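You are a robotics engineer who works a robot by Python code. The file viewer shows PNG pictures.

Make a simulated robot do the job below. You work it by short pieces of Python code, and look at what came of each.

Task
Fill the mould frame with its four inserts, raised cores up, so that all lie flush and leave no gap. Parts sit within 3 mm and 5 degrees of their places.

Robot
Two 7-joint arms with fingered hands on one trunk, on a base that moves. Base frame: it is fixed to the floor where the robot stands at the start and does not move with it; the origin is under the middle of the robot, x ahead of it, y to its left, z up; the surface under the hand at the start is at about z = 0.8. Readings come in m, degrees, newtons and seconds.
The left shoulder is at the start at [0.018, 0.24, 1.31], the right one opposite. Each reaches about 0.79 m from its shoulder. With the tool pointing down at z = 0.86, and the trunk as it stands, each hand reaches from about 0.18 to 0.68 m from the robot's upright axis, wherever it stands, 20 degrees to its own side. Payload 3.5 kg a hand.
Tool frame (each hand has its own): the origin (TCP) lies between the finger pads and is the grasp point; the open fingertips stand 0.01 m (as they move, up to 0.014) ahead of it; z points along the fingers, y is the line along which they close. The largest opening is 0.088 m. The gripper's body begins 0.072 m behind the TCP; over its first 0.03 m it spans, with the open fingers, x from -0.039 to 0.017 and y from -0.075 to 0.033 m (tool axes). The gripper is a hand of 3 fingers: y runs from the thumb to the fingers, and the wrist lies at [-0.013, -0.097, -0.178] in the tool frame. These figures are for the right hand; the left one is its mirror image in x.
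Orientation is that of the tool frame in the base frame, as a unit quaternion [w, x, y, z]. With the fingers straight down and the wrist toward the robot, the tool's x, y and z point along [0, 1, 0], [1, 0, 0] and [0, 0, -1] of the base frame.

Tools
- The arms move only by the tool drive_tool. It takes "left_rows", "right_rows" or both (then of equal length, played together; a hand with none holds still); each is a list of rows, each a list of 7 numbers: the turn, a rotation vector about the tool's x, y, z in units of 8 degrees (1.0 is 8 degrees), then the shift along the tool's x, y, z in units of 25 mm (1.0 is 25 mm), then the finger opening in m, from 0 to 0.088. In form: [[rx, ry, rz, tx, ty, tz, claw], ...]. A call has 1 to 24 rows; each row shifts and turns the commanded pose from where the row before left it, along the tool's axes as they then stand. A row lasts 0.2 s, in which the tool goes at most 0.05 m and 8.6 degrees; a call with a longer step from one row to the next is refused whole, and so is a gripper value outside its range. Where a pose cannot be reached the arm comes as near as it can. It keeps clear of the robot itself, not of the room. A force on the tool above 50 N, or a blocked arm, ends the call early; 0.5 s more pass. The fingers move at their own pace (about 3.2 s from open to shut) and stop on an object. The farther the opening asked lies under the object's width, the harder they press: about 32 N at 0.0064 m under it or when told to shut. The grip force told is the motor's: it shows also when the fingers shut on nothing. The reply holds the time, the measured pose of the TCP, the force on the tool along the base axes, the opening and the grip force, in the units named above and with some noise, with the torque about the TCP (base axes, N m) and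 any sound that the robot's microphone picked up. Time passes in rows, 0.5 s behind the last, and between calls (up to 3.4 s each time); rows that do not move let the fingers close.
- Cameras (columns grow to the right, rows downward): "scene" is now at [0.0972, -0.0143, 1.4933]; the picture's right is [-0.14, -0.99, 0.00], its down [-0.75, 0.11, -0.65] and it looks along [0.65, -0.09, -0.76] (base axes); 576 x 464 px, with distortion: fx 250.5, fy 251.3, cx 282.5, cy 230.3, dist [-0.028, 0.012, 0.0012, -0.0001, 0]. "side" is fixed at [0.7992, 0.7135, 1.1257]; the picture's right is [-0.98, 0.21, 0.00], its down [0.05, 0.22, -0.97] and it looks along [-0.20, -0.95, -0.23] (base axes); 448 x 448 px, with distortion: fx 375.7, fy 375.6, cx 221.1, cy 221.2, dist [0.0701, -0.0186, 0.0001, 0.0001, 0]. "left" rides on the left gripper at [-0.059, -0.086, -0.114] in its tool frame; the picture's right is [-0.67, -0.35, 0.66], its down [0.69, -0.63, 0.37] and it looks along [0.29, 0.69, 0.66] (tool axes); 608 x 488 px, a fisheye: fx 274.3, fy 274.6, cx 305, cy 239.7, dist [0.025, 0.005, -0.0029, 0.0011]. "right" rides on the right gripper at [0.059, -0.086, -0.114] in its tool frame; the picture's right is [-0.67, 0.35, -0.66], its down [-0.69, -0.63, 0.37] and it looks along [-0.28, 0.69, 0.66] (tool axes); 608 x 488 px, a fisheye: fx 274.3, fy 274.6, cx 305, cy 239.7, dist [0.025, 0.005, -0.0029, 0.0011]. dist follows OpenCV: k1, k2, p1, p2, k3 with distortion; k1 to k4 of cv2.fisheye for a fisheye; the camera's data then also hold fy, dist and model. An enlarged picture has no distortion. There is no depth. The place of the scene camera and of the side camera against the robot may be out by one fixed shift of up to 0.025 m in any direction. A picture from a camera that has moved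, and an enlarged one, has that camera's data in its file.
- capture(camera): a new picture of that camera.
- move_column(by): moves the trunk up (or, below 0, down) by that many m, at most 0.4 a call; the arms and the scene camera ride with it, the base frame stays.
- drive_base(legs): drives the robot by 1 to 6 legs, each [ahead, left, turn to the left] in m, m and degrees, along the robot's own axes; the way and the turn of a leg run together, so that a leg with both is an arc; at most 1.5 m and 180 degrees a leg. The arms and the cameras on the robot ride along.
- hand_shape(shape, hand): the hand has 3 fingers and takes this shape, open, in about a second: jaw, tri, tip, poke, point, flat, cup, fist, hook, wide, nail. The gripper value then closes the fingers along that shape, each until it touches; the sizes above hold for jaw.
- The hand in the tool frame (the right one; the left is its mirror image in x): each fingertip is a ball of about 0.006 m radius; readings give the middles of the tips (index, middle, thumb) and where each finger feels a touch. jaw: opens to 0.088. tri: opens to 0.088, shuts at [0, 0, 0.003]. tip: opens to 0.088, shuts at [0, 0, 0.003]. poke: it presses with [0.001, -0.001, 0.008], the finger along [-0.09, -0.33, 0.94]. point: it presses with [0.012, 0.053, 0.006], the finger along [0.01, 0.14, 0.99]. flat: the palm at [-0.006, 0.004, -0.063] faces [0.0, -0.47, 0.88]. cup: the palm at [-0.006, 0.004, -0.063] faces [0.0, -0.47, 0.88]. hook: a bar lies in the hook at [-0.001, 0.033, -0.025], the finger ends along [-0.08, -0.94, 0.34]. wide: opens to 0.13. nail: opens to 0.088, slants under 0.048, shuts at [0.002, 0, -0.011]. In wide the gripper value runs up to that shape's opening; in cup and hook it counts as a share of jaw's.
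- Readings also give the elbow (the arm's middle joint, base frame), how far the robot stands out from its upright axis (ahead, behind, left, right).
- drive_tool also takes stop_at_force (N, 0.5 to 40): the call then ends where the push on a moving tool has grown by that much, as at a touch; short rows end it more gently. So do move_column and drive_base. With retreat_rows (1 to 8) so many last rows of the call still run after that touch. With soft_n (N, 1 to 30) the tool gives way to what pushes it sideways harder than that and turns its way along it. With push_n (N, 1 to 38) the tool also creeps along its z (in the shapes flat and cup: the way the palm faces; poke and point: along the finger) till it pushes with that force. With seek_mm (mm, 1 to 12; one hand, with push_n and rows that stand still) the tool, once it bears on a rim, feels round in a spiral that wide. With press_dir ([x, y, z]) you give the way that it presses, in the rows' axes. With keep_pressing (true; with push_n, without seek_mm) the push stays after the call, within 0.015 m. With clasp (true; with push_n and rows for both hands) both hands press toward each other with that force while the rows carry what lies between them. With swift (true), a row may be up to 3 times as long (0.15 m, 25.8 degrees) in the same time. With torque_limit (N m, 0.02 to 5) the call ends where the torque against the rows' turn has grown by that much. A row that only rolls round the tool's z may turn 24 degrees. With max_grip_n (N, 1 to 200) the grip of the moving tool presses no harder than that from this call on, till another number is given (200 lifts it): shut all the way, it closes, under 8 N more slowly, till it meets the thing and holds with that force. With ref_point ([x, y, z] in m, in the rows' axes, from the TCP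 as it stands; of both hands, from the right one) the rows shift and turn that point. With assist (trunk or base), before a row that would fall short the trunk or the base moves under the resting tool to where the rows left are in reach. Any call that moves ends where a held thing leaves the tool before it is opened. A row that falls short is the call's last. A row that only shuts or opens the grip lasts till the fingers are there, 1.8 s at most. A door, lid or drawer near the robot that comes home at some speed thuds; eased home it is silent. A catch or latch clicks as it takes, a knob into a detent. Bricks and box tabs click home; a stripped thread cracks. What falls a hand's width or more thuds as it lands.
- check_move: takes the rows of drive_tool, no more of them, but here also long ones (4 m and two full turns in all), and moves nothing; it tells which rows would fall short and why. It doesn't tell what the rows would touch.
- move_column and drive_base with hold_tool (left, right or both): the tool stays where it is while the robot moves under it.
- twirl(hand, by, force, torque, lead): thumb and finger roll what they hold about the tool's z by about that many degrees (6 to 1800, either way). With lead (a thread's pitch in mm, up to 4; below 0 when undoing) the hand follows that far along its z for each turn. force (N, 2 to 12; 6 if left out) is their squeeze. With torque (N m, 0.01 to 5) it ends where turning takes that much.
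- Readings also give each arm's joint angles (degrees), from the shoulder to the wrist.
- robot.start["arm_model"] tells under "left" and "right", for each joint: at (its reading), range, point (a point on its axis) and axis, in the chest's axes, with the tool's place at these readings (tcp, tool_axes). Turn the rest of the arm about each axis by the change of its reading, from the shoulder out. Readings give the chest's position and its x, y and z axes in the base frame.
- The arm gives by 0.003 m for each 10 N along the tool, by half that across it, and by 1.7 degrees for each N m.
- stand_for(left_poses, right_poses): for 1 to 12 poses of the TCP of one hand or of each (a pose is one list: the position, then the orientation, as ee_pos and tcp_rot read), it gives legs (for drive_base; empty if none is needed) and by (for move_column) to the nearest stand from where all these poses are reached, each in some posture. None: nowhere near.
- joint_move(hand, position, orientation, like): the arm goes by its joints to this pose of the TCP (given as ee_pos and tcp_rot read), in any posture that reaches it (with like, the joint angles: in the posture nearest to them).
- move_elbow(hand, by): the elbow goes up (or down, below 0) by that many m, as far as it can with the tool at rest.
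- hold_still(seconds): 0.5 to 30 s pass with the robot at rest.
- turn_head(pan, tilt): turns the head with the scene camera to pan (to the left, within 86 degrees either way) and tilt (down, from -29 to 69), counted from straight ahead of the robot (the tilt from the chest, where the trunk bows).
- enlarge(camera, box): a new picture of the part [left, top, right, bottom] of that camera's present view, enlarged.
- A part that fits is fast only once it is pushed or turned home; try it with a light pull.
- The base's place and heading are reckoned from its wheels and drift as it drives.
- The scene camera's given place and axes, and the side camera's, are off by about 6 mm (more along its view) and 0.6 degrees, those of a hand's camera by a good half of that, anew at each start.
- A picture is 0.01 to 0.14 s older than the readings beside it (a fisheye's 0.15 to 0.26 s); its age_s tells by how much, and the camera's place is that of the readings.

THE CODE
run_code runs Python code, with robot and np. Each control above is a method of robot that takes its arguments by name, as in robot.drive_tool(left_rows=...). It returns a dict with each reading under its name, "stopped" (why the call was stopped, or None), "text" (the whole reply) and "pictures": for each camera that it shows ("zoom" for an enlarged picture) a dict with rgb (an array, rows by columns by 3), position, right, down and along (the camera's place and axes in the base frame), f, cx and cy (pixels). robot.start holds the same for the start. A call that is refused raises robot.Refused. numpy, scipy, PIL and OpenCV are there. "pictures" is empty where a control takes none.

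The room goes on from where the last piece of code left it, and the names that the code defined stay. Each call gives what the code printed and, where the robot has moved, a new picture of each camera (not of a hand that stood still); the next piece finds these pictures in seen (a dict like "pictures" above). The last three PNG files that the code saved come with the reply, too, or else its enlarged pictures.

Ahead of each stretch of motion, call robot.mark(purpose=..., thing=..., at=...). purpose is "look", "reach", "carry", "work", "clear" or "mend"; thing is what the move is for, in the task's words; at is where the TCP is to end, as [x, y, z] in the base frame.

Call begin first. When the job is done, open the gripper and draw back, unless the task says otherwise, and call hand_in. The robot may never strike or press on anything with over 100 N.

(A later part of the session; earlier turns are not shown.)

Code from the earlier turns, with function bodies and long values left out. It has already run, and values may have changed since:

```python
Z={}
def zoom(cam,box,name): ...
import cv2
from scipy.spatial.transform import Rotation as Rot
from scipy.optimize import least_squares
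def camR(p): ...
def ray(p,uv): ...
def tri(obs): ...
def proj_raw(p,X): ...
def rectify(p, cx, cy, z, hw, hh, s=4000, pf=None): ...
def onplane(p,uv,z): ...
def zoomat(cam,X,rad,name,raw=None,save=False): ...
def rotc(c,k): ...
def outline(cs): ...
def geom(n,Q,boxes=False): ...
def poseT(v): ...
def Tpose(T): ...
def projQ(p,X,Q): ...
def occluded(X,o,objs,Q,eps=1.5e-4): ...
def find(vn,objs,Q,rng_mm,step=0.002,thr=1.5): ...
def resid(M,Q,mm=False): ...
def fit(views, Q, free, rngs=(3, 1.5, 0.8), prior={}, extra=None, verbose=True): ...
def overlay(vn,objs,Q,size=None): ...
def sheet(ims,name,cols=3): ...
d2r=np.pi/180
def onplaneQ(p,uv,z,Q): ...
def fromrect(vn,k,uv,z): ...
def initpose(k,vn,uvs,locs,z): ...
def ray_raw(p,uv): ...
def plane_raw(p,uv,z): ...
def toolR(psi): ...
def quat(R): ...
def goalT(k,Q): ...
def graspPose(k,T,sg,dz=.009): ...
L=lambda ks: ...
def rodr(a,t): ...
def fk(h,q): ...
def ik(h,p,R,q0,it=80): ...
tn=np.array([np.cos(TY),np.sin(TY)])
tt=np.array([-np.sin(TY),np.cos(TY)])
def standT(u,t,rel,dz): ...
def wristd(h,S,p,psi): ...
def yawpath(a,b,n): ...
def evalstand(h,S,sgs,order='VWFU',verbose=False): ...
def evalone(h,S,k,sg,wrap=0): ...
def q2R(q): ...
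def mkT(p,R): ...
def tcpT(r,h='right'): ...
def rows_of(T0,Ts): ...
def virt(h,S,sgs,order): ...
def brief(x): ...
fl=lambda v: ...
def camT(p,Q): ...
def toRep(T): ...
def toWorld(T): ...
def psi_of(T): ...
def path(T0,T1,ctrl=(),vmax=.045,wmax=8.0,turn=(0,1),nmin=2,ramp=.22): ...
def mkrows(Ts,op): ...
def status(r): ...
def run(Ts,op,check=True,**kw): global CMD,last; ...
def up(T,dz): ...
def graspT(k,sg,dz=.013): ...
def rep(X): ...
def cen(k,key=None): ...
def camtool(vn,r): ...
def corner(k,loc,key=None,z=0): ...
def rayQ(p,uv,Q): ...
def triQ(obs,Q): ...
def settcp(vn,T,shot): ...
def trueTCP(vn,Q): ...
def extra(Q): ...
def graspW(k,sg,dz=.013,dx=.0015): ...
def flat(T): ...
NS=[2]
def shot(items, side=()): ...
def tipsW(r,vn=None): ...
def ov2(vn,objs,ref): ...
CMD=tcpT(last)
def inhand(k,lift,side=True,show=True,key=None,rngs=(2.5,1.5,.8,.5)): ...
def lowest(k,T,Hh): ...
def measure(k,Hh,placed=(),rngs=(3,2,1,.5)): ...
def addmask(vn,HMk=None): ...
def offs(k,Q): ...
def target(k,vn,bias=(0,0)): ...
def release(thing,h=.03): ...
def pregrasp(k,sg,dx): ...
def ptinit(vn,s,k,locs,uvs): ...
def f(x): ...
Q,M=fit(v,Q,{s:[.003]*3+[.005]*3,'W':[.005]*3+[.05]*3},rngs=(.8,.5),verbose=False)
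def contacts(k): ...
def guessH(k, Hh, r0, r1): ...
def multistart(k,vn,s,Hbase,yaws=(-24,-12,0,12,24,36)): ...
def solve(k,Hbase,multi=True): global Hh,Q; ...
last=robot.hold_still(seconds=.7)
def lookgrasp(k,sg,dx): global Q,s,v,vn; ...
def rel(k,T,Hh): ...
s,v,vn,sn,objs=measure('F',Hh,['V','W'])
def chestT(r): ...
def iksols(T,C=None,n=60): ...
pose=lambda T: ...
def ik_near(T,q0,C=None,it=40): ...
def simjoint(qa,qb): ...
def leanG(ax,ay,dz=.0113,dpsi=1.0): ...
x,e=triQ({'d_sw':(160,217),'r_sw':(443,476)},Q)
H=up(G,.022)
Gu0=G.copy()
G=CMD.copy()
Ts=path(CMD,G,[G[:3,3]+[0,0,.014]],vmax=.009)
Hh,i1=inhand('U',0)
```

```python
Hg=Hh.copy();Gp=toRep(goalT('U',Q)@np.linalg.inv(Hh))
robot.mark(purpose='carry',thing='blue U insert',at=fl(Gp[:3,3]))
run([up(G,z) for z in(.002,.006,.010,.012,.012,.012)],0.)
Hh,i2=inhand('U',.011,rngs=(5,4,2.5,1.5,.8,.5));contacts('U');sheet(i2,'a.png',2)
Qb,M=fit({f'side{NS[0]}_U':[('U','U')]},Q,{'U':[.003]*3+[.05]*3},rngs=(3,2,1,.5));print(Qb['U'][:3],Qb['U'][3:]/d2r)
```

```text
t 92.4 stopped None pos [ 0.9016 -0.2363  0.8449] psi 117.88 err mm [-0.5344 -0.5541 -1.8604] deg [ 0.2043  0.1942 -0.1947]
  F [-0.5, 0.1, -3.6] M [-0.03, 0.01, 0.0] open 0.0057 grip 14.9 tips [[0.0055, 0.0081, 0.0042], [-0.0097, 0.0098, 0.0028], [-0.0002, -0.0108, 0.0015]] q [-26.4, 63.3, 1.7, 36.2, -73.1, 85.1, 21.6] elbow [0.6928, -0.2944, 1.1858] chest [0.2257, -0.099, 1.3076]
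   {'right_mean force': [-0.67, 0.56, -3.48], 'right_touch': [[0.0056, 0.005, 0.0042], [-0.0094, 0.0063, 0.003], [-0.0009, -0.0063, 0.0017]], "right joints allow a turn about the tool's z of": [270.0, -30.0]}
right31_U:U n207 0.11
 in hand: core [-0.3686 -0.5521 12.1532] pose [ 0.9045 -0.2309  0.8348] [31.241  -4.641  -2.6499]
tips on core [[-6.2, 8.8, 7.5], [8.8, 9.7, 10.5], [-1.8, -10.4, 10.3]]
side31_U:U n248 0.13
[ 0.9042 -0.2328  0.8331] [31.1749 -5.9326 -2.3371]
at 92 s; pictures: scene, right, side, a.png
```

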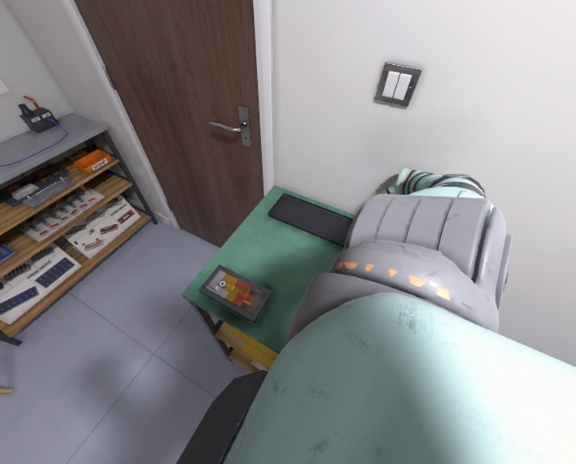

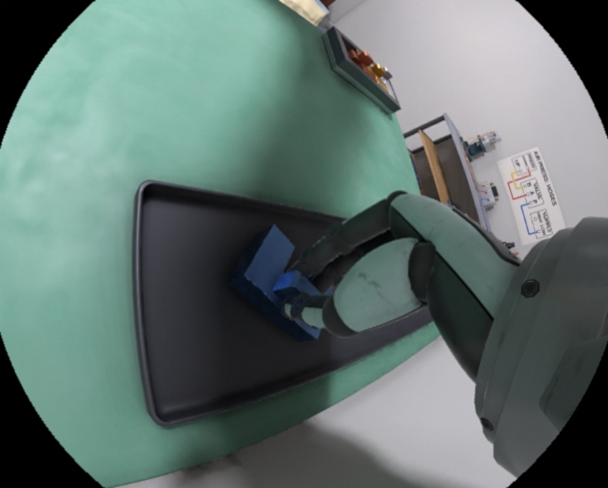

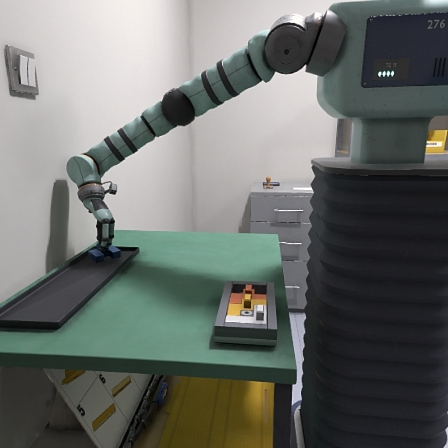

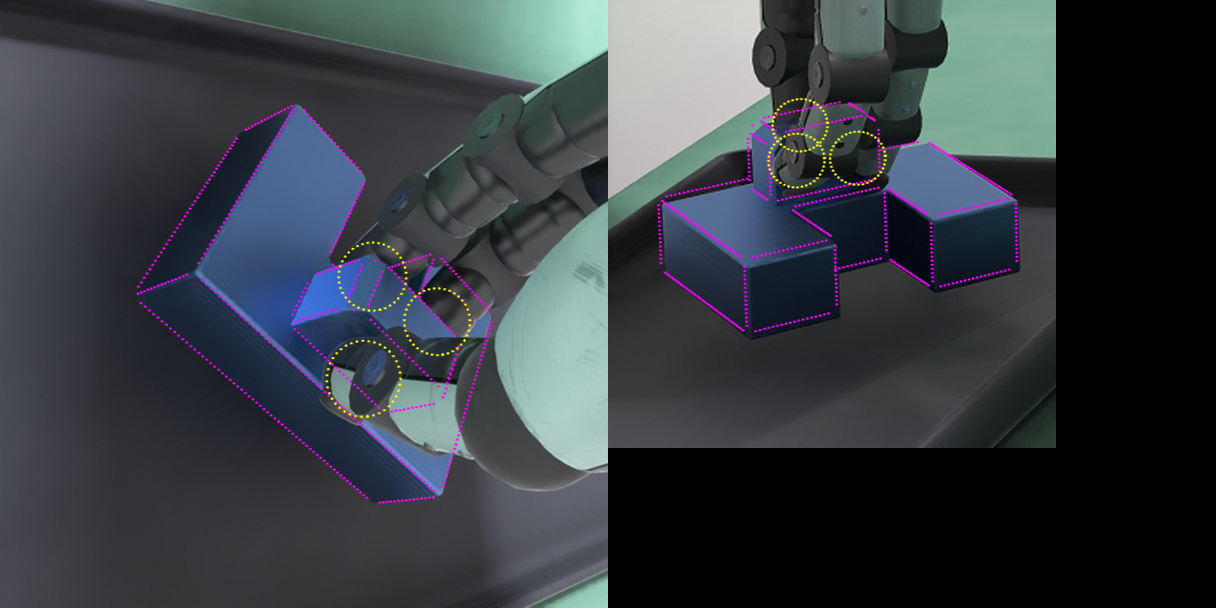

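```python
Gp=toRep(goalT('U',Q)@np.linalg.inv(Hh));H=up(Gp,.027)
Ts=path(CMD,H,[CMD[:3,3]+[-.005,.005,.02],CMD[:3,3]+[-.05,.04,.018],H[:3,3]+[.05,-.06,.004]],vmax=.026,turn=(0.02,.9),ramp=.22);print(len(Ts))
print(np.array([rel('U',T,Hh) for T in Ts]).T)
run(Ts+[H]*(24-len(Ts)),0.)
for k in 'VWF':Q[k][2]=Q['frame'][2]-.0002;Q[k][4:]=0
s,v,vn,sn,objs=measure('U',Hh,['V','W','F'])
for x in v:addmask(x)
if last['stopped'] is None:solve('U',Hh)
```

```text
21
[[ 0.3302  0.324   0.3116  0.2937  0.2712  0.2479  0.2249  0.202   0.1794  0.1569  0.1347  0.1126  0.0908  0.0691  0.0476  0.0264  0.0062 -0.0108 -0.0229
  -0.0301 -0.0325]
 [-0.2078 -0.2052 -0.1998 -0.1918 -0.1816 -0.1709 -0.1602 -0.1495 -0.1389 -0.1283 -0.1178 -0.1073 -0.0969 -0.0865 -0.0762 -0.0657 -0.0557 -0.0463 -0.0393
  -0.035  -0.0335]
 [-0.0128 -0.0077 -0.0036 -0.0007  0.0015  0.0031  0.0043  0.0053  0.0062  0.007   0.0077  0.0084  0.009   0.0095  0.01    0.0104  0.0106  0.0104  0.01
   0.0097  0.0096]]
t 98.2 stopped None pos [0.604  0.0623 0.8685] psi 68.83 err mm [ 0.2304  0.8966 -0.1784] deg [0.0597 0.4104 0.0043]
  F [0.6, 0.0, -2.0] M [-0.07, -0.05, 0.01] open 0.0061 grip 15.2 tips [[0.006, 0.008, 0.0043], [-0.0083, 0.0101, 0.0029], [0.0, -0.0099, 0.0024]] q [-32.0, 29.6, -10.9, 128.4, 17.9, -64.5, 42.4] elbow [0.5469, -0.3171, 1.0782] chest [0.2236, -0.0992, 1.3085]
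   {'right_mean force': [-0.13, -0.04, -3.77], 'right_touch': [[0.0057, 0.0054, 0.0027], [-0.0091, 0.0057, 0.0039], [-0.0004, -0.0072, 0.0035]], "right joints allow a turn about the tool's z of": [40.0, -340.0]}
score 116.0149026274317
hand only (array([-3.8778, -2.5277, 25.7265]), array([-4.5602,  7.417 ,  0.3266])) [ 0.4689 -0.8836  0.3793  4.5351  7.2931 -0.0545]
side only (array([-3.724 , -1.5582, 25.4429]), array([-3.465 ,  6.7315, -0.6897]))
right32_U:U n165 0.11 | right32_U:frame n297 0.07 | right32_U:V n64 0.13 | right32_U:W n108 0.11 | right32_U:F n43 0.17 | right32_fl:U n67 0.08 | right32_fl:frame n265 0.04 | right32_fl:V n154 0.10 | right32_fl:W n97 0.09 | right32_fl:F n38 0.15 | right32_fr:U n168 0.11 | right32_fr:frame n305 0.07 | right32_fr:V n67 0.08 | right32_fr:W n108 0.12 | right32_fr:F n47 0.20 | side32_U:U n241 0.18 | side32_U:frame n554 0.08 | side32_U:V n178 0.09 | side32_U:W n192 0.13 | side32_U:F n165 0.13
hand+side (array([-3.6485, -2.1875, 25.3334]), array([-4.1912,  6.2894, -0.4268])) [ 0.4492 -0.9702 -0.0616  5.376   6.1648  0.4664]
  placed V (array([ 0.175 , -0.1783, -0.3291]), array([-0.0903,  0.0708, -0.1647]))
  placed W (array([-0.1017,  0.6923, -0.175 ]), array([-0.3046,  0.1115,  0.2065]))
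  placed F (array([-0.0695, -0.0242, -0.0574]), array([ 0.0176, -0.0503,  0.1575]))
in-hand change [-1.6375 -0.5484 -0.6306] [-4.3693  5.8579 -0.4792]
tips on core [[-6.0, 8.6, 8.1], [7.8, 9.8, 12.6], [-1.1, -9.7, 9.3]]
at 98 s; pictures: scene, right, side, a.png
```

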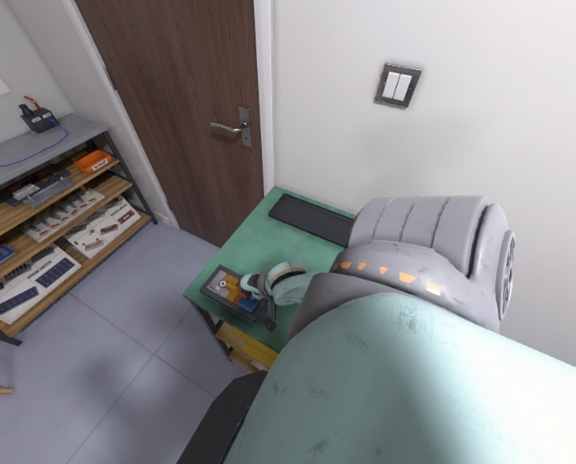

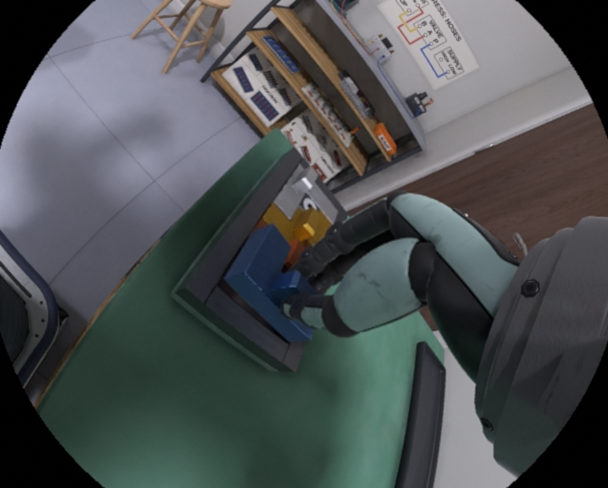

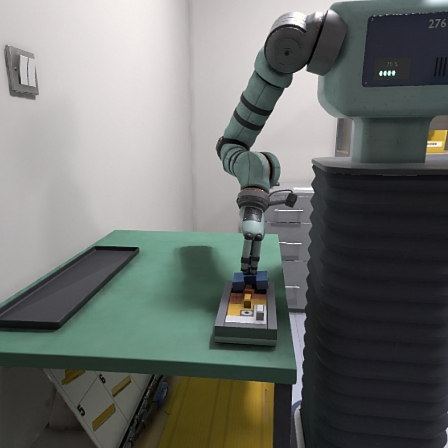

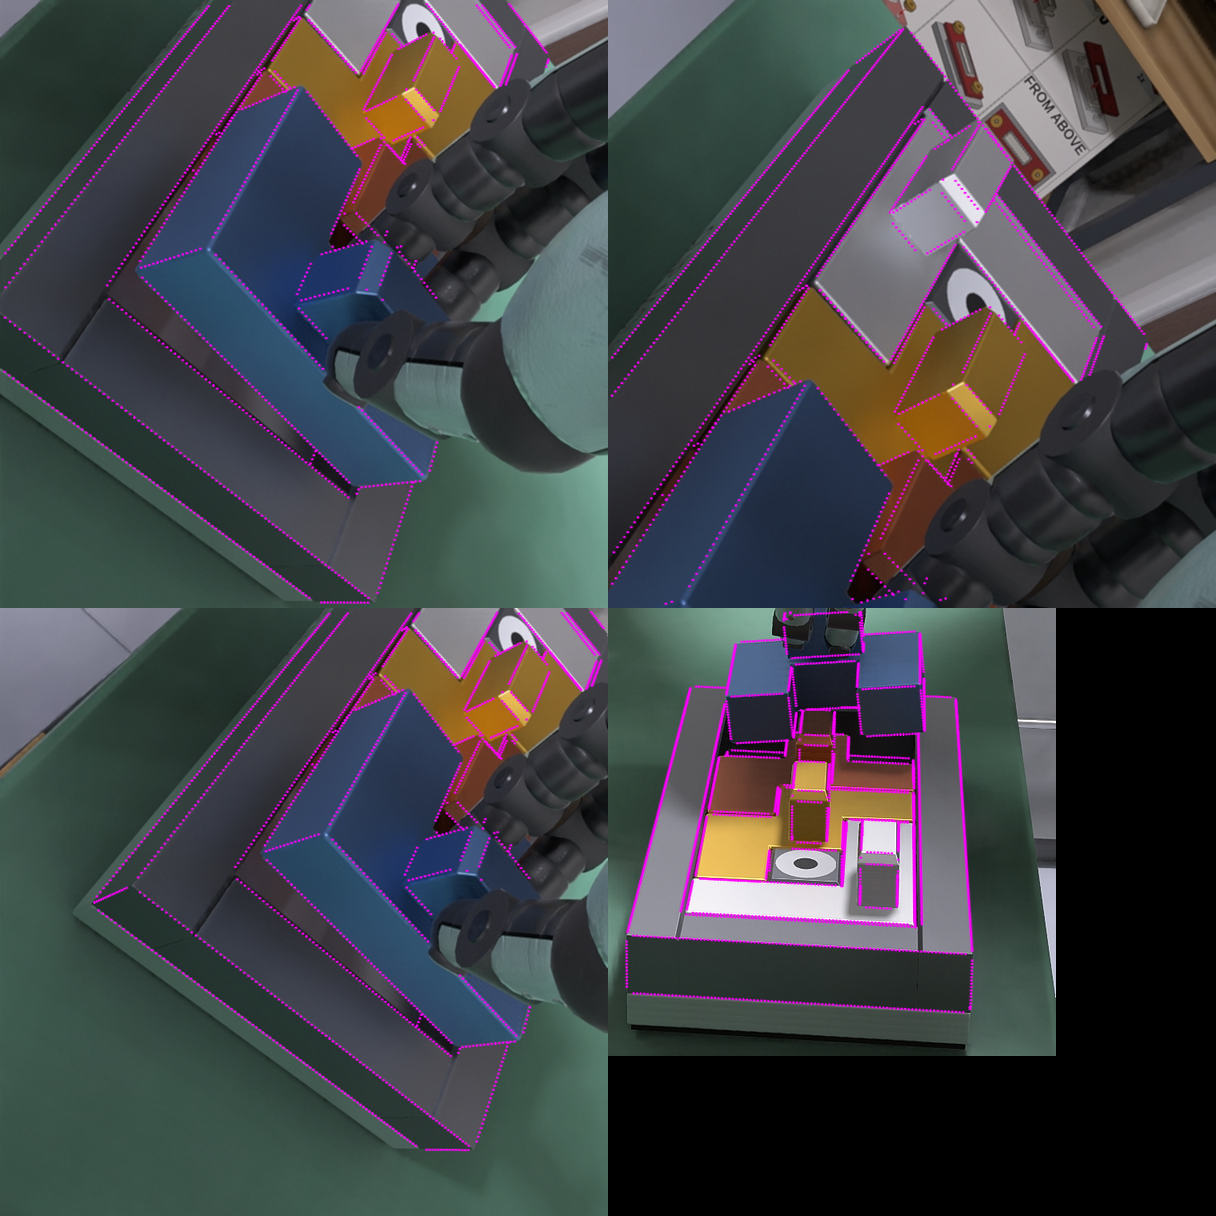

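```python
Gp,Hh=target('U',vn,(0,0));H=up(Gp,.021)
Ts=path(CMD,H,[(CMD[:3,3]+H[:3,3])/2+[0,0,.002]],nmin=4);print([round(lowest('U',T,Hh)[1],4) for T in Ts])
c=robot.check_move(right_rows=mkrows(Ts+[up(Gp,-.002),up(Gp,.05)],0.))['text'];print(c);assert 'every row' in c
run(Ts+[H]*3,0.)
s,v,vn,sn,objs=measure('U',Hh,['V','W','F'])
for x in v:addmask(x)
if last['stopped'] is None:solve('U',Hh)
```

```text
[np.float64(0.0034), np.float64(0.0037), np.float64(0.0039), np.float64(0.0036)]
every row is in reach
right fingertips at the last pose, as now bent (base frame): [[0.603, 0.071, 0.888], [0.617, 0.067, 0.892], [0.602, 0.052, 0.888]]
t 99.7 stopped None pos [0.6041 0.0613 0.8632] psi 69.59 err mm [-0.2298  0.1767 -0.4718] deg [-0.0884  0.211  -0.09  ]
  F [-0.6, -0.7, -3.3] M [0.0, 0.0, 0.02] open 0.0059 grip 14.6 tips [[0.0039, 0.0077, 0.0043], [-0.0088, 0.0086, 0.0023], [0.0007, -0.0105, 0.0027]] q [-33.7, 25.7, -13.4, 127.1, 3.6, -59.7, 41.6] elbow [0.5233, -0.3188, 1.075] chest [0.2234, -0.0992, 1.3085]
   {'right_mean force': [-0.03, -0.08, -3.96], 'right_touch': [[0.0038, 0.0051, 0.0028], [-0.0088, 0.0055, 0.0024], [0.0, -0.0064, 0.0028]], "right joints allow a turn about the tool's z of": [40.0, -350.0]}
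score 126.92456640179833
hand only (array([ 2.1545,  0.29  , 20.346 ]), array([ 0.8515, -0.8538, -5.2749])) [-0.0255 -0.1277 -0.1064  0.5567  4.0256  0.2917]
side only (array([ 2.4908,  0.6452, 20.8536]), array([ 0.7308, -1.05  , -5.9028]))
right33_U:U n169 0.11 | right33_U:frame n267 0.06 | right33_U:V n60 0.08 | right33_U:W n111 0.15 | right33_U:F n46 0.22 | right33_fl:U n70 0.08 | right33_fl:frame n255 0.05 | right33_fl:V n141 0.13 | right33_fl:W n105 0.08 | right33_fl:F n44 0.19 | right33_fr:U n174 0.13 | right33_fr:frame n334 0.08 | right33_fr:V n73 0.09 | right33_fr:W n116 0.13 | right33_fr:F n47 0.22 | side33_U:U n252 0.23 | side33_U:frame n555 0.08 | side33_U:V n174 0.09 | side33_U:W n184 0.13 | side33_U:F n158 0.15
hand+side (array([ 2.2576,  0.1068, 20.5555]), array([ 0.7647, -1.1508, -5.452 ])) [ 0.0026 -0.1342  0.006   0.0985  4.2278  0.3922]
  placed V (array([ 0.1849, -0.2891, -0.3445]), array([-0.1365,  0.0686, -0.1374]))
  placed W (array([-0.084 ,  0.6105, -0.2116]), array([-0.4177,  0.0612,  0.2844]))
  placed F (array([ 0.1367,  0.1362, -0.0235]), array([ 0.0041, -0.0186,  0.0221]))
in-hand change [ 0.8788 -0.1281 -0.5294] [ 1.0073 -0.9386 -5.4522]
tips on core [[-5.4, 8.0, 9.0], [6.6, 9.2, 13.3], [-1.5, -10.1, 9.6]]
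at 100 s; pictures: scene, right, side, a.png
```

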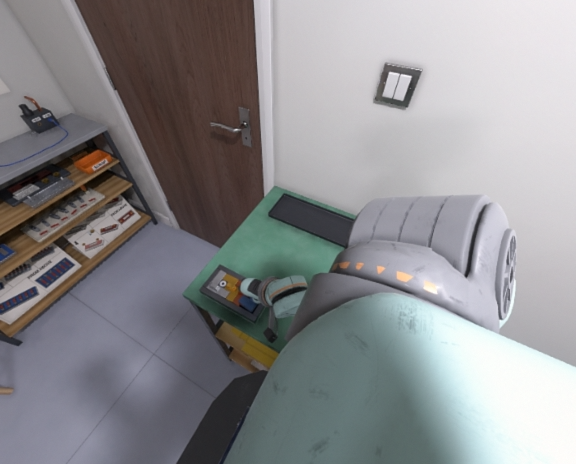

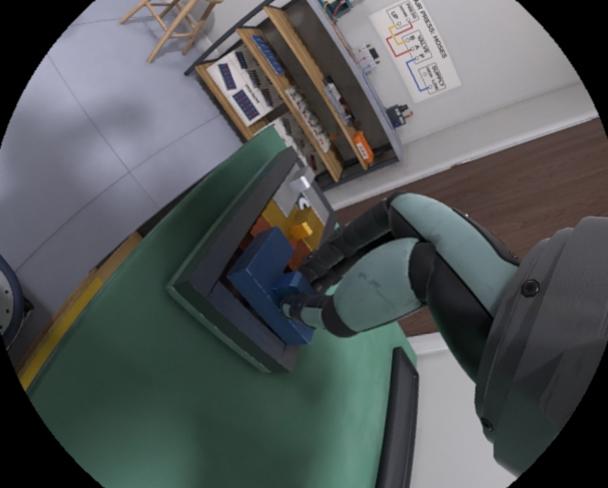

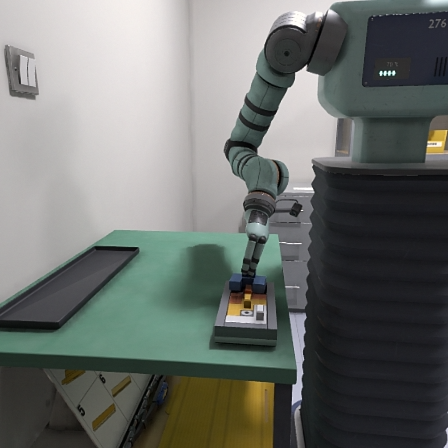

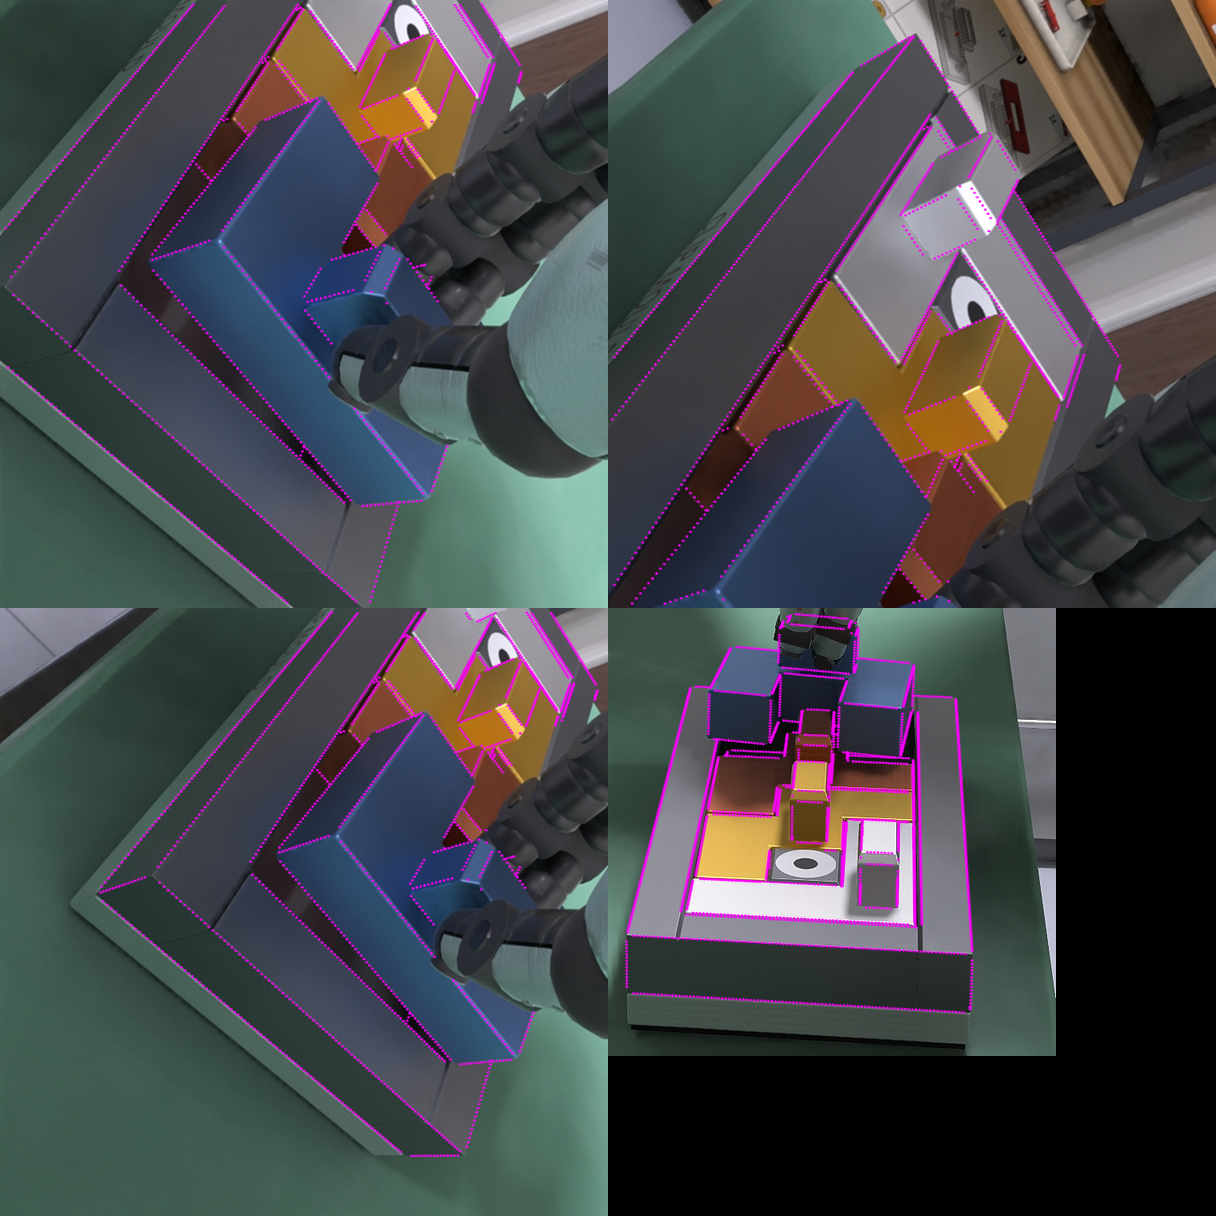

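```python
Gp,Hh=target('U',vn,(-.0001,0));H=up(Gp,.0198)
Ts=path(CMD,H,nmin=3)
run(Ts+[H]*2,0.)
s,v,vn,sn,objs=measure('U',Hh,['V','W','F'])
for x in v:addmask(x)
if last['stopped'] is None:solve('U',Hh)
```

```text
t 100.8 stopped None pos [0.6038 0.0617 0.8633] psi 74.97 err mm [0.0389 0.3122 0.1871] deg [-0.0641  0.3897 -0.0428]
  F [-0.5, -1.5, -3.2] M [0.02, 0.02, -0.01] open 0.0059 grip 14.8 tips [[0.0031, 0.0076, 0.0032], [-0.0088, 0.0086, 0.0023], [0.0007, -0.0105, 0.0027]] q [-33.4, 31.3, -13.9, 127.1, 8.9, -56.6, 39.0] elbow [0.5494, -0.3244, 1.082] chest [0.2235, -0.0992, 1.3085]
   {'right_mean force': [-0.27, -0.06, -3.57], 'right_touch': [[0.0032, 0.0062, 0.0021], [-0.009, 0.0058, 0.0018], [-0.0003, -0.0074, 0.0027]], "right joints allow a turn about the tool's z of": [40.0, -340.0]}
score 141.04986445415864
hand only (array([-0.3197, -2.6363, 21.5785]), array([-1.8755, -0.7089,  0.4965])) [-0.3911 -0.4819  0.049   1.8228  2.1741 -4.0402]
side only (array([ 0.1964, -1.484 , 19.9975]), array([-0.8552,  0.3917,  0.7186]))
right34_U:U n152 0.08 | right34_U:frame n273 0.08 | right34_U:V n61 0.12 | right34_U:W n94 0.06 | right34_U:F n41 0.19 | right34_fl:U n82 0.07 | right34_fl:frame n246 0.04 | right34_fl:V n134 0.09 | right34_fl:W n91 0.06 | right34_fl:F n36 0.26 | right34_fr:U n158 0.09 | right34_fr:frame n323 0.08 | right34_fr:V n74 0.12 | right34_fr:W n97 0.11 | right34_fr:F n41 0.10 | side34_U:U n224 0.29 | side34_U:frame n565 0.08 | side34_U:V n174 0.08 | side34_U:W n186 0.13 | side34_U:F n167 0.12
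hand+side (array([ 0.0625, -1.6668, 20.4499]), array([-1.5671, -0.3644,  0.6343])) [-0.1577 -0.575  -0.3597  3.4831  2.4808 -3.5077]
  placed V (array([ 0.1626, -0.3086, -0.3679]), array([-0.1408,  0.0858, -0.1109]))
  placed W (array([-0.0823,  0.5486, -0.2414]), array([-0.4374,  0.013 ,  0.2288]))
  placed F (array([ 0.3305,  0.0633, -0.0347]), array([0.0431, 0.0646, 0.2104]))
in-hand change [-0.3306 -0.8271  0.857 ] [-1.7813 -0.332   0.8593]
tips on core [[-4.3, 8.4, 9.6], [7.2, 9.6, 12.7], [-1.3, -9.5, 8.4]]
at 101 s; pictures: scene, right, side, a.png
```

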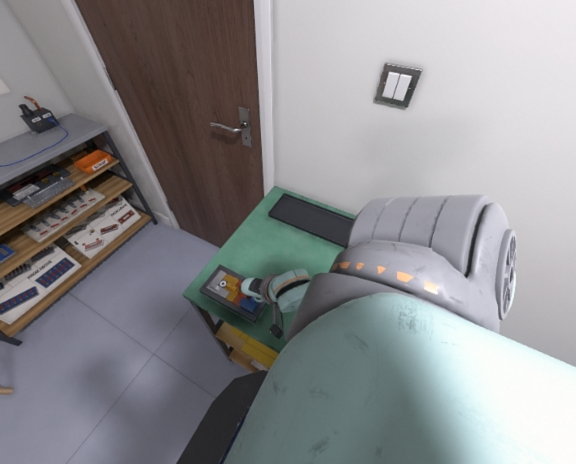

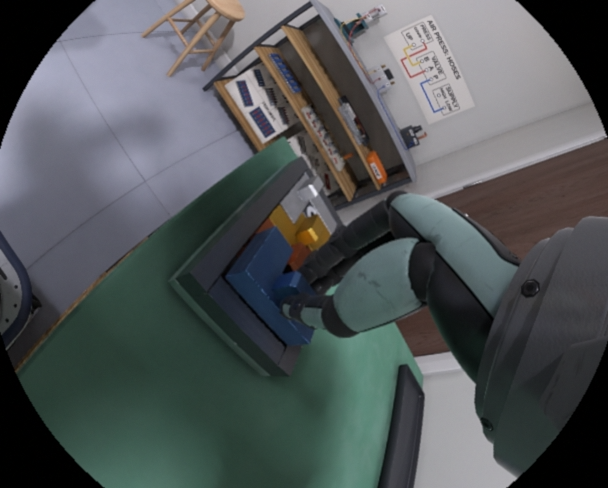

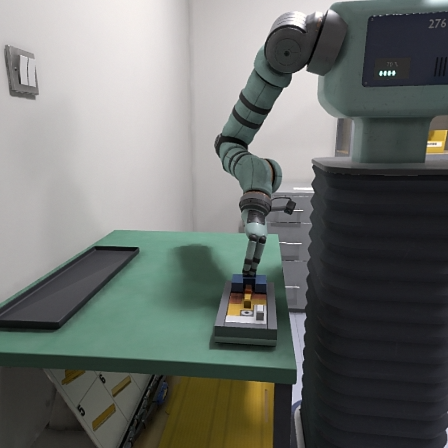

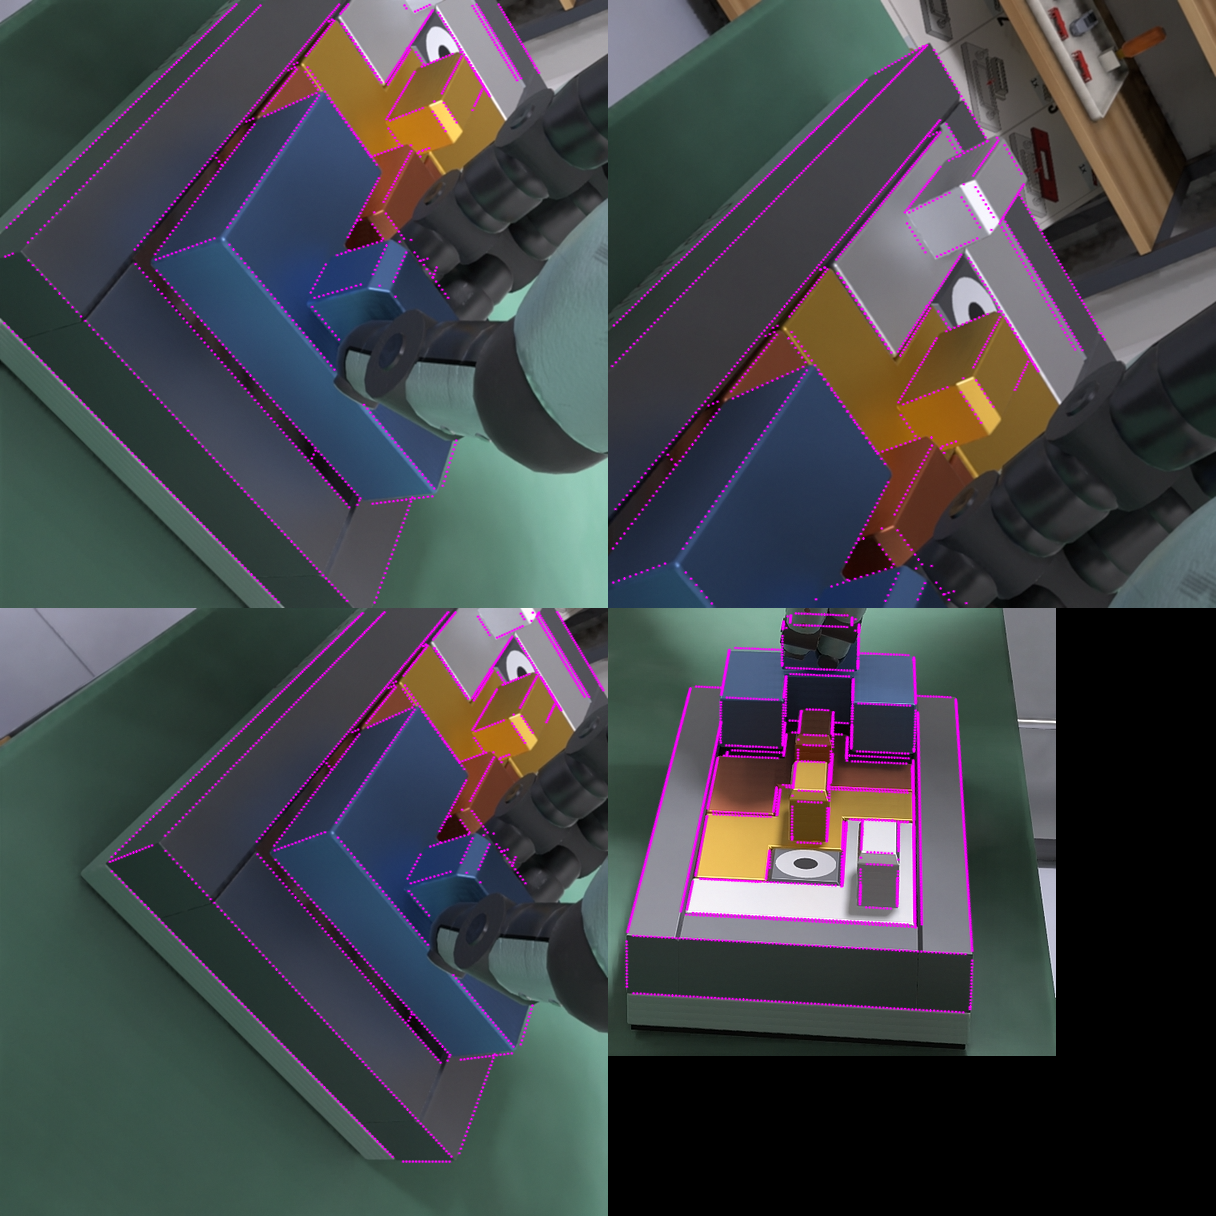

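```python
def three(k):
    global Q,Hh
    n=NS[0];Tf=poseT(Q['frame']);cn=f'scene{n}';dn=f'sideb{n}'
    zoomat('scene',(Tf@[0,-.04,.005,1])[:3],[.065,.075,.018],cn);Z[cn]['shot']='sc';Q.setdefault('sc',np.zeros(6))
    zoomat('side',(Tf@[0,-.055,.012,1])[:3],[.052,.052,.022],dn)
    return cn,dn
cn,dn=three('U')
sheet([overlay(cn,objs,Q),Z[cn]['rgb'],overlay(dn,objs,Q)],'a.png',3)
```

```text
at 101 s; pictures: a.png
```

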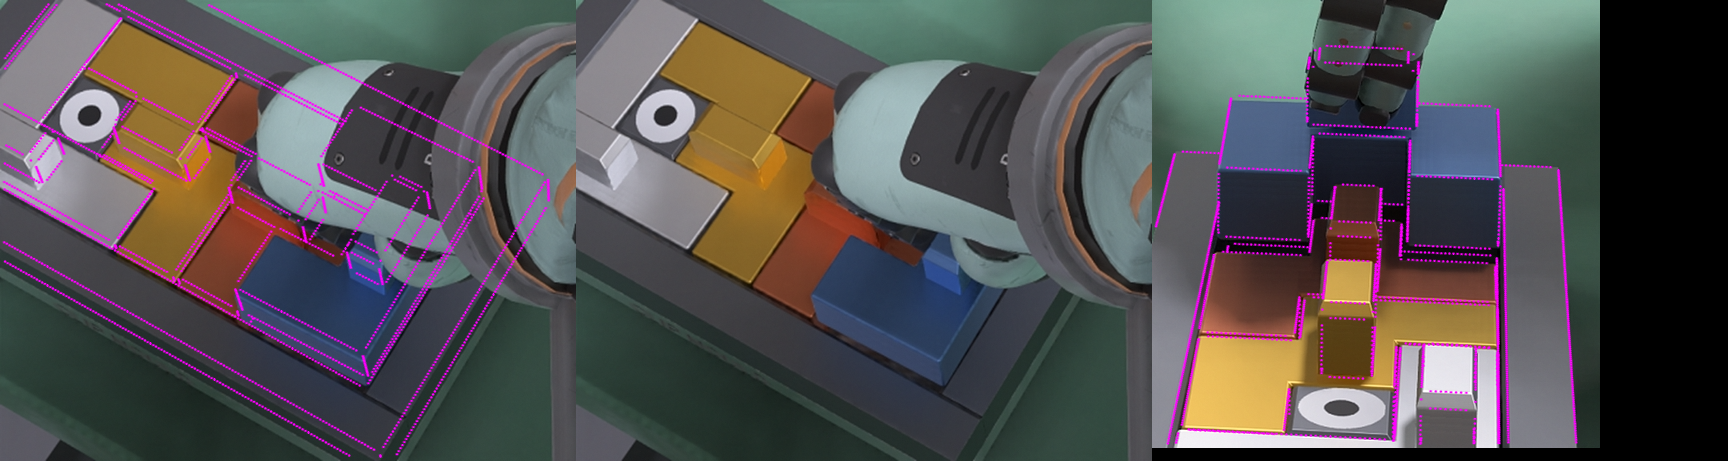

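```python
m=np.zeros(Z[cn]['rgb'].shape[:2],np.uint8);cv2.fillPoly(m,[np.array([(232,165),(255,85),(320,55),(450,55),(520,10),(576,10),(576,315),(470,290),(400,292),(372,240),(345,258),(300,235),(245,190)])],1);Z[cn]['mask']=m>0
Tf=poseT(Q['frame']);Xp=(Tf@[0,.044,0,1])[None,:3]
def f(x):
    Q['sc']=np.r_[x,0,0,0];return np.r_[(projQ(Z[cn],Xp,Q)[0]-(90,115)),x/.02]
r_=least_squares(f,np.zeros(3),x_scale=.01);f(r_.x)
Q,M=fit({cn:objs[1:]},Q,{'sc':[.01]*3+[.005]*3},rngs=(1.5,1,.6,.5));print(Q['sc']*1000)
FR={'sc':[.01]*3+[.005]*3,s:[.003]*3+[.005]*3,'U':[.005]*3+[.05]*3}
Qs,M=fit({cn:objs,dn:objs},Q,{k:FR[k] for k in('sc','U')},rngs=(1.5,1,.6,.5),verbose=False);print('scene+side',offs('U',Qs))
Qt,M=fit({cn:objs,dn:objs,**v},Qs,FR,rngs=(1,.7,.5,.4),verbose=False);print('all',offs('U',Qt))
Qu,M=fit({cn:objs,dn:objs,**v},Qt,{**FR,'dim':[0,.001,.001,.001,.001,.001,.001],'coreU':.001,**{p:[.001,.001,.0005,.01,0,0] for p in'WF'}},rngs=(.7,.5,.4),verbose=True);print('all, free dims',offs('U',Qu),Qu['dim']*1000,Qu['coreU']*1000,offs('F',Qu))
sheet([overlay(cn,objs,Qu),overlay(vn,objs,Qu),overlay(dn,objs,Qu)],'a.png',3)
```

```text
scene34:frame n315 0.07 | scene34:V n119 0.08 | scene34:W n166 0.18 | scene34:F n78 0.28
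[ 4.3159  3.4426  1.8268 -4.9674  2.8972  0.0658]
scene+side (array([ 0.1635, -1.5989, 19.8804]), array([-0.8076,  0.4838,  0.7134]))
all (array([ 0.0852, -1.2714, 20.0028]), array([-0.8398,  0.3307,  0.8656]))
scene34:U n124 0.10 | scene34:frame n316 0.07 | scene34:V n118 0.11 | scene34:W n164 0.19 | scene34:F n70 0.12 | sideb34:U n238 0.21 | sideb34:frame n308 0.10 | sideb34:V n112 0.17 | sideb34:W n170 0.12 | sideb34:F n165 0.09 | right34_U:U n171 0.07 | right34_U:frame n275 0.06 | right34_U:V n62 0.10 | right34_U:W n98 0.08 | right34_U:F n39 0.14 | right34_fl:U n74 0.08 | right34_fl:frame n245 0.05 | right34_fl:V n144 0.10 | right34_fl:W n95 0.09 | right34_fl:F n31 0.10 | right34_fr:U n175 0.07 | right34_fr:frame n326 0.07 | right34_fr:V n75 0.07 | right34_fr:W n97 0.14 | right34_fr:F n41 0.16
all, free dims (array([ 0.1726, -1.1689, 19.9031]), array([-0.3471,  0.0914,  1.0671])) [21.9987  0.4099 17.1439 25.901  10.7252 16.2385  2.581 ] [0.1936 0.0621] (array([ 0.1854, -0.0381, -0.197 ]), array([0.0431, 0.0647, 0.1655]))
at 101 s; pictures: a.png
```

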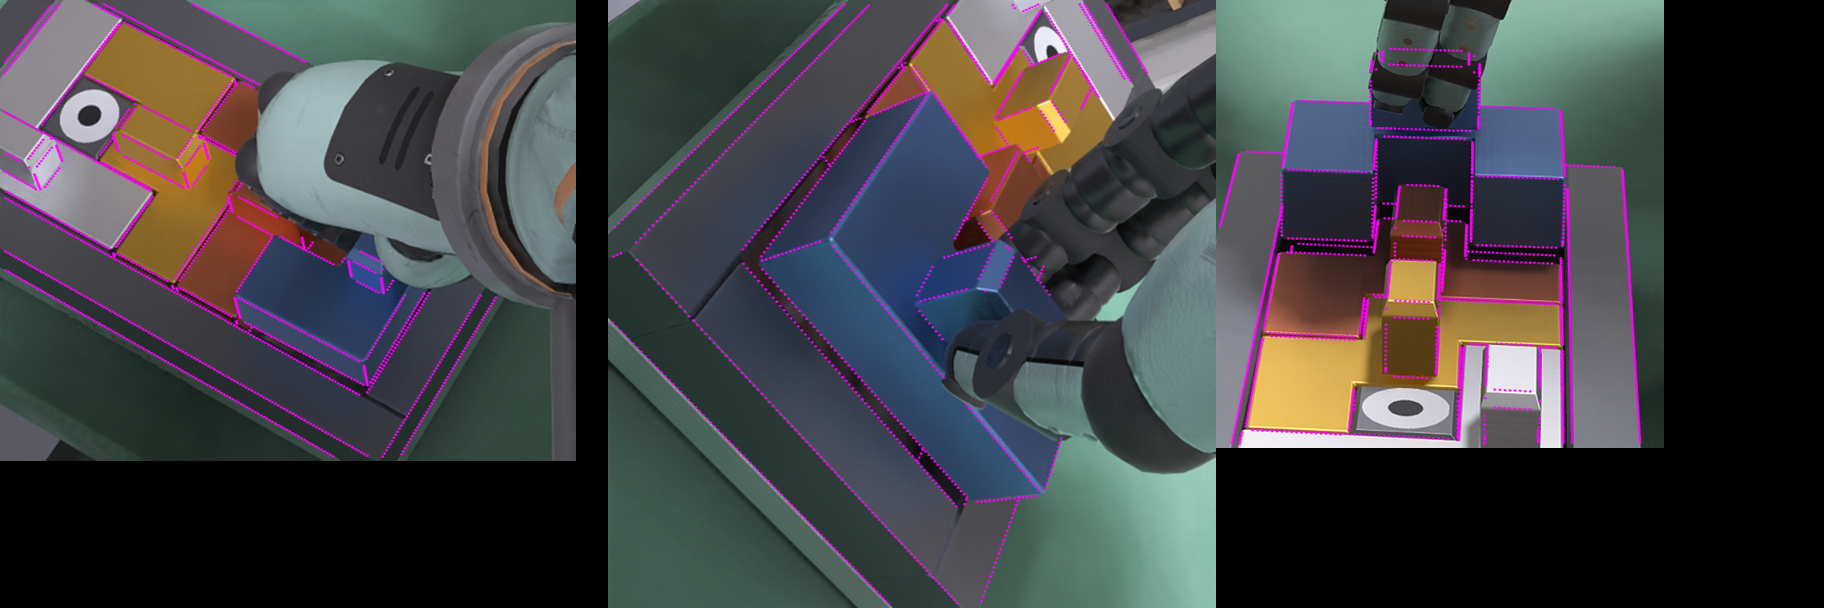

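```python
Q=Qu
Gp,Hh=target('U',vn,(.0001,-.0001))
Ts=path(CMD,up(Gp,.0192),nmin=2)+[up(Gp,z) for z in(.018,.016,.0135,.010,.006,.003,0,-.0016)]
run(Ts+[Ts[-1]],0.,stop_at_force=5)
if last['stopped']:CMD=tcpT(last)
s,v,vn,sn,objs=measure('U',Hh,['V','W','F'])
for x in v:addmask(x)
solve('U',Hh,multi=bool(last['stopped']))
```

```text
t 103.6 stopped stopped in row 11 (right hand): the force on the tool changed by as much as was asked; the commanded pose now lies on the row's line, as far along as the tool got pos [0.6035 0.0621 0.8417] psi 73.99 err mm [-0.2839 -0.2305  0.1576] deg [0.2622 0.1772 0.0233]
  F [0.4, 0.7, -1.0] M [0.03, 0.03, -0.05] open 0.0044 grip 14.7 tips [[0.0031, 0.0076, 0.0032], [-0.0088, 0.0086, 0.0023], [-0.0016, -0.0114, 0.0028]] q [-32.7, 29.8, -15.2, 122.9, 4.3, -52.7, 40.2] elbow [0.5446, -0.3182, 1.079] chest [0.2237, -0.0984, 1.3073]
   {'right_touch': [[0.0041, 0.0043, 0.003], [-0.0089, 0.0052, 0.0013], [-0.0008, -0.007, 0.0035]], "right joints allow a turn about the tool's z of": [40.0, -340.0], 'stopped in row 11 (right hand)': "the force on the tool changed by as much as was asked; the commanded pose now lies on the row's line, as far along as the tool got"}
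score 97.3747196758722
hand only (array([ 1.5118, -5.904 ,  0.6902]), array([-7.8699, -3.5001, -2.6787])) [-0.8022 -0.3926  1.2519 -1.5785  1.2873  1.9627]
side only (array([-0.1888, -6.6047,  1.5284]), array([-9.87  ,  0.687 , -1.1894]))
right35_U:U n71 0.05 | right35_U:frame n211 0.05 | right35_U:V n20 0.08 | right35_U:W n75 0.12 | right35_U:F n50 0.11 | right35_fl:U n26 0.05 | right35_fl:frame n233 0.03 | right35_fl:V n127 0.09 | right35_fl:W n84 0.12 | right35_fl:F n49 0.08 | right35_fr:U n73 0.06 | right35_fr:frame n299 0.08 | right35_fr:V n76 0.20 | right35_fr:W n84 0.15 | right35_fr:F n52 0.09 | side35_U:U n116 0.30 | side35_U:frame n570 0.08 | side35_U:V n171 0.11 | side35_U:W n181 0.15 | side35_U:F n160 0.16
hand+side (array([ 1.6274, -5.8568,  0.427 ]), array([-8.1373, -3.4974, -2.7745])) [-0.8289 -0.3372  1.2563 -1.6679  1.316   1.6385]
  placed V (array([ 0.1552,  0.1712, -0.2419]), array([0.0854, 0.0274, 0.0089]))
  placed W (array([-0.0636,  0.4816, -0.2593]), array([-0.4386,  0.0014,  0.3845]))
  placed F (array([ 0.1245,  0.1641, -0.1734]), array([ 0.1751, -0.0137,  0.1179]))
in-hand change [ 0.9883 -3.1157  2.2131] [-8.1824 -3.6374 -3.1156]
tips on core [[-5.8, 9.7, 10.2], [5.8, 11.1, 12.8], [0.3, -8.5, 6.7]]
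at 104 s; pictures: scene, right, side, a.png
```

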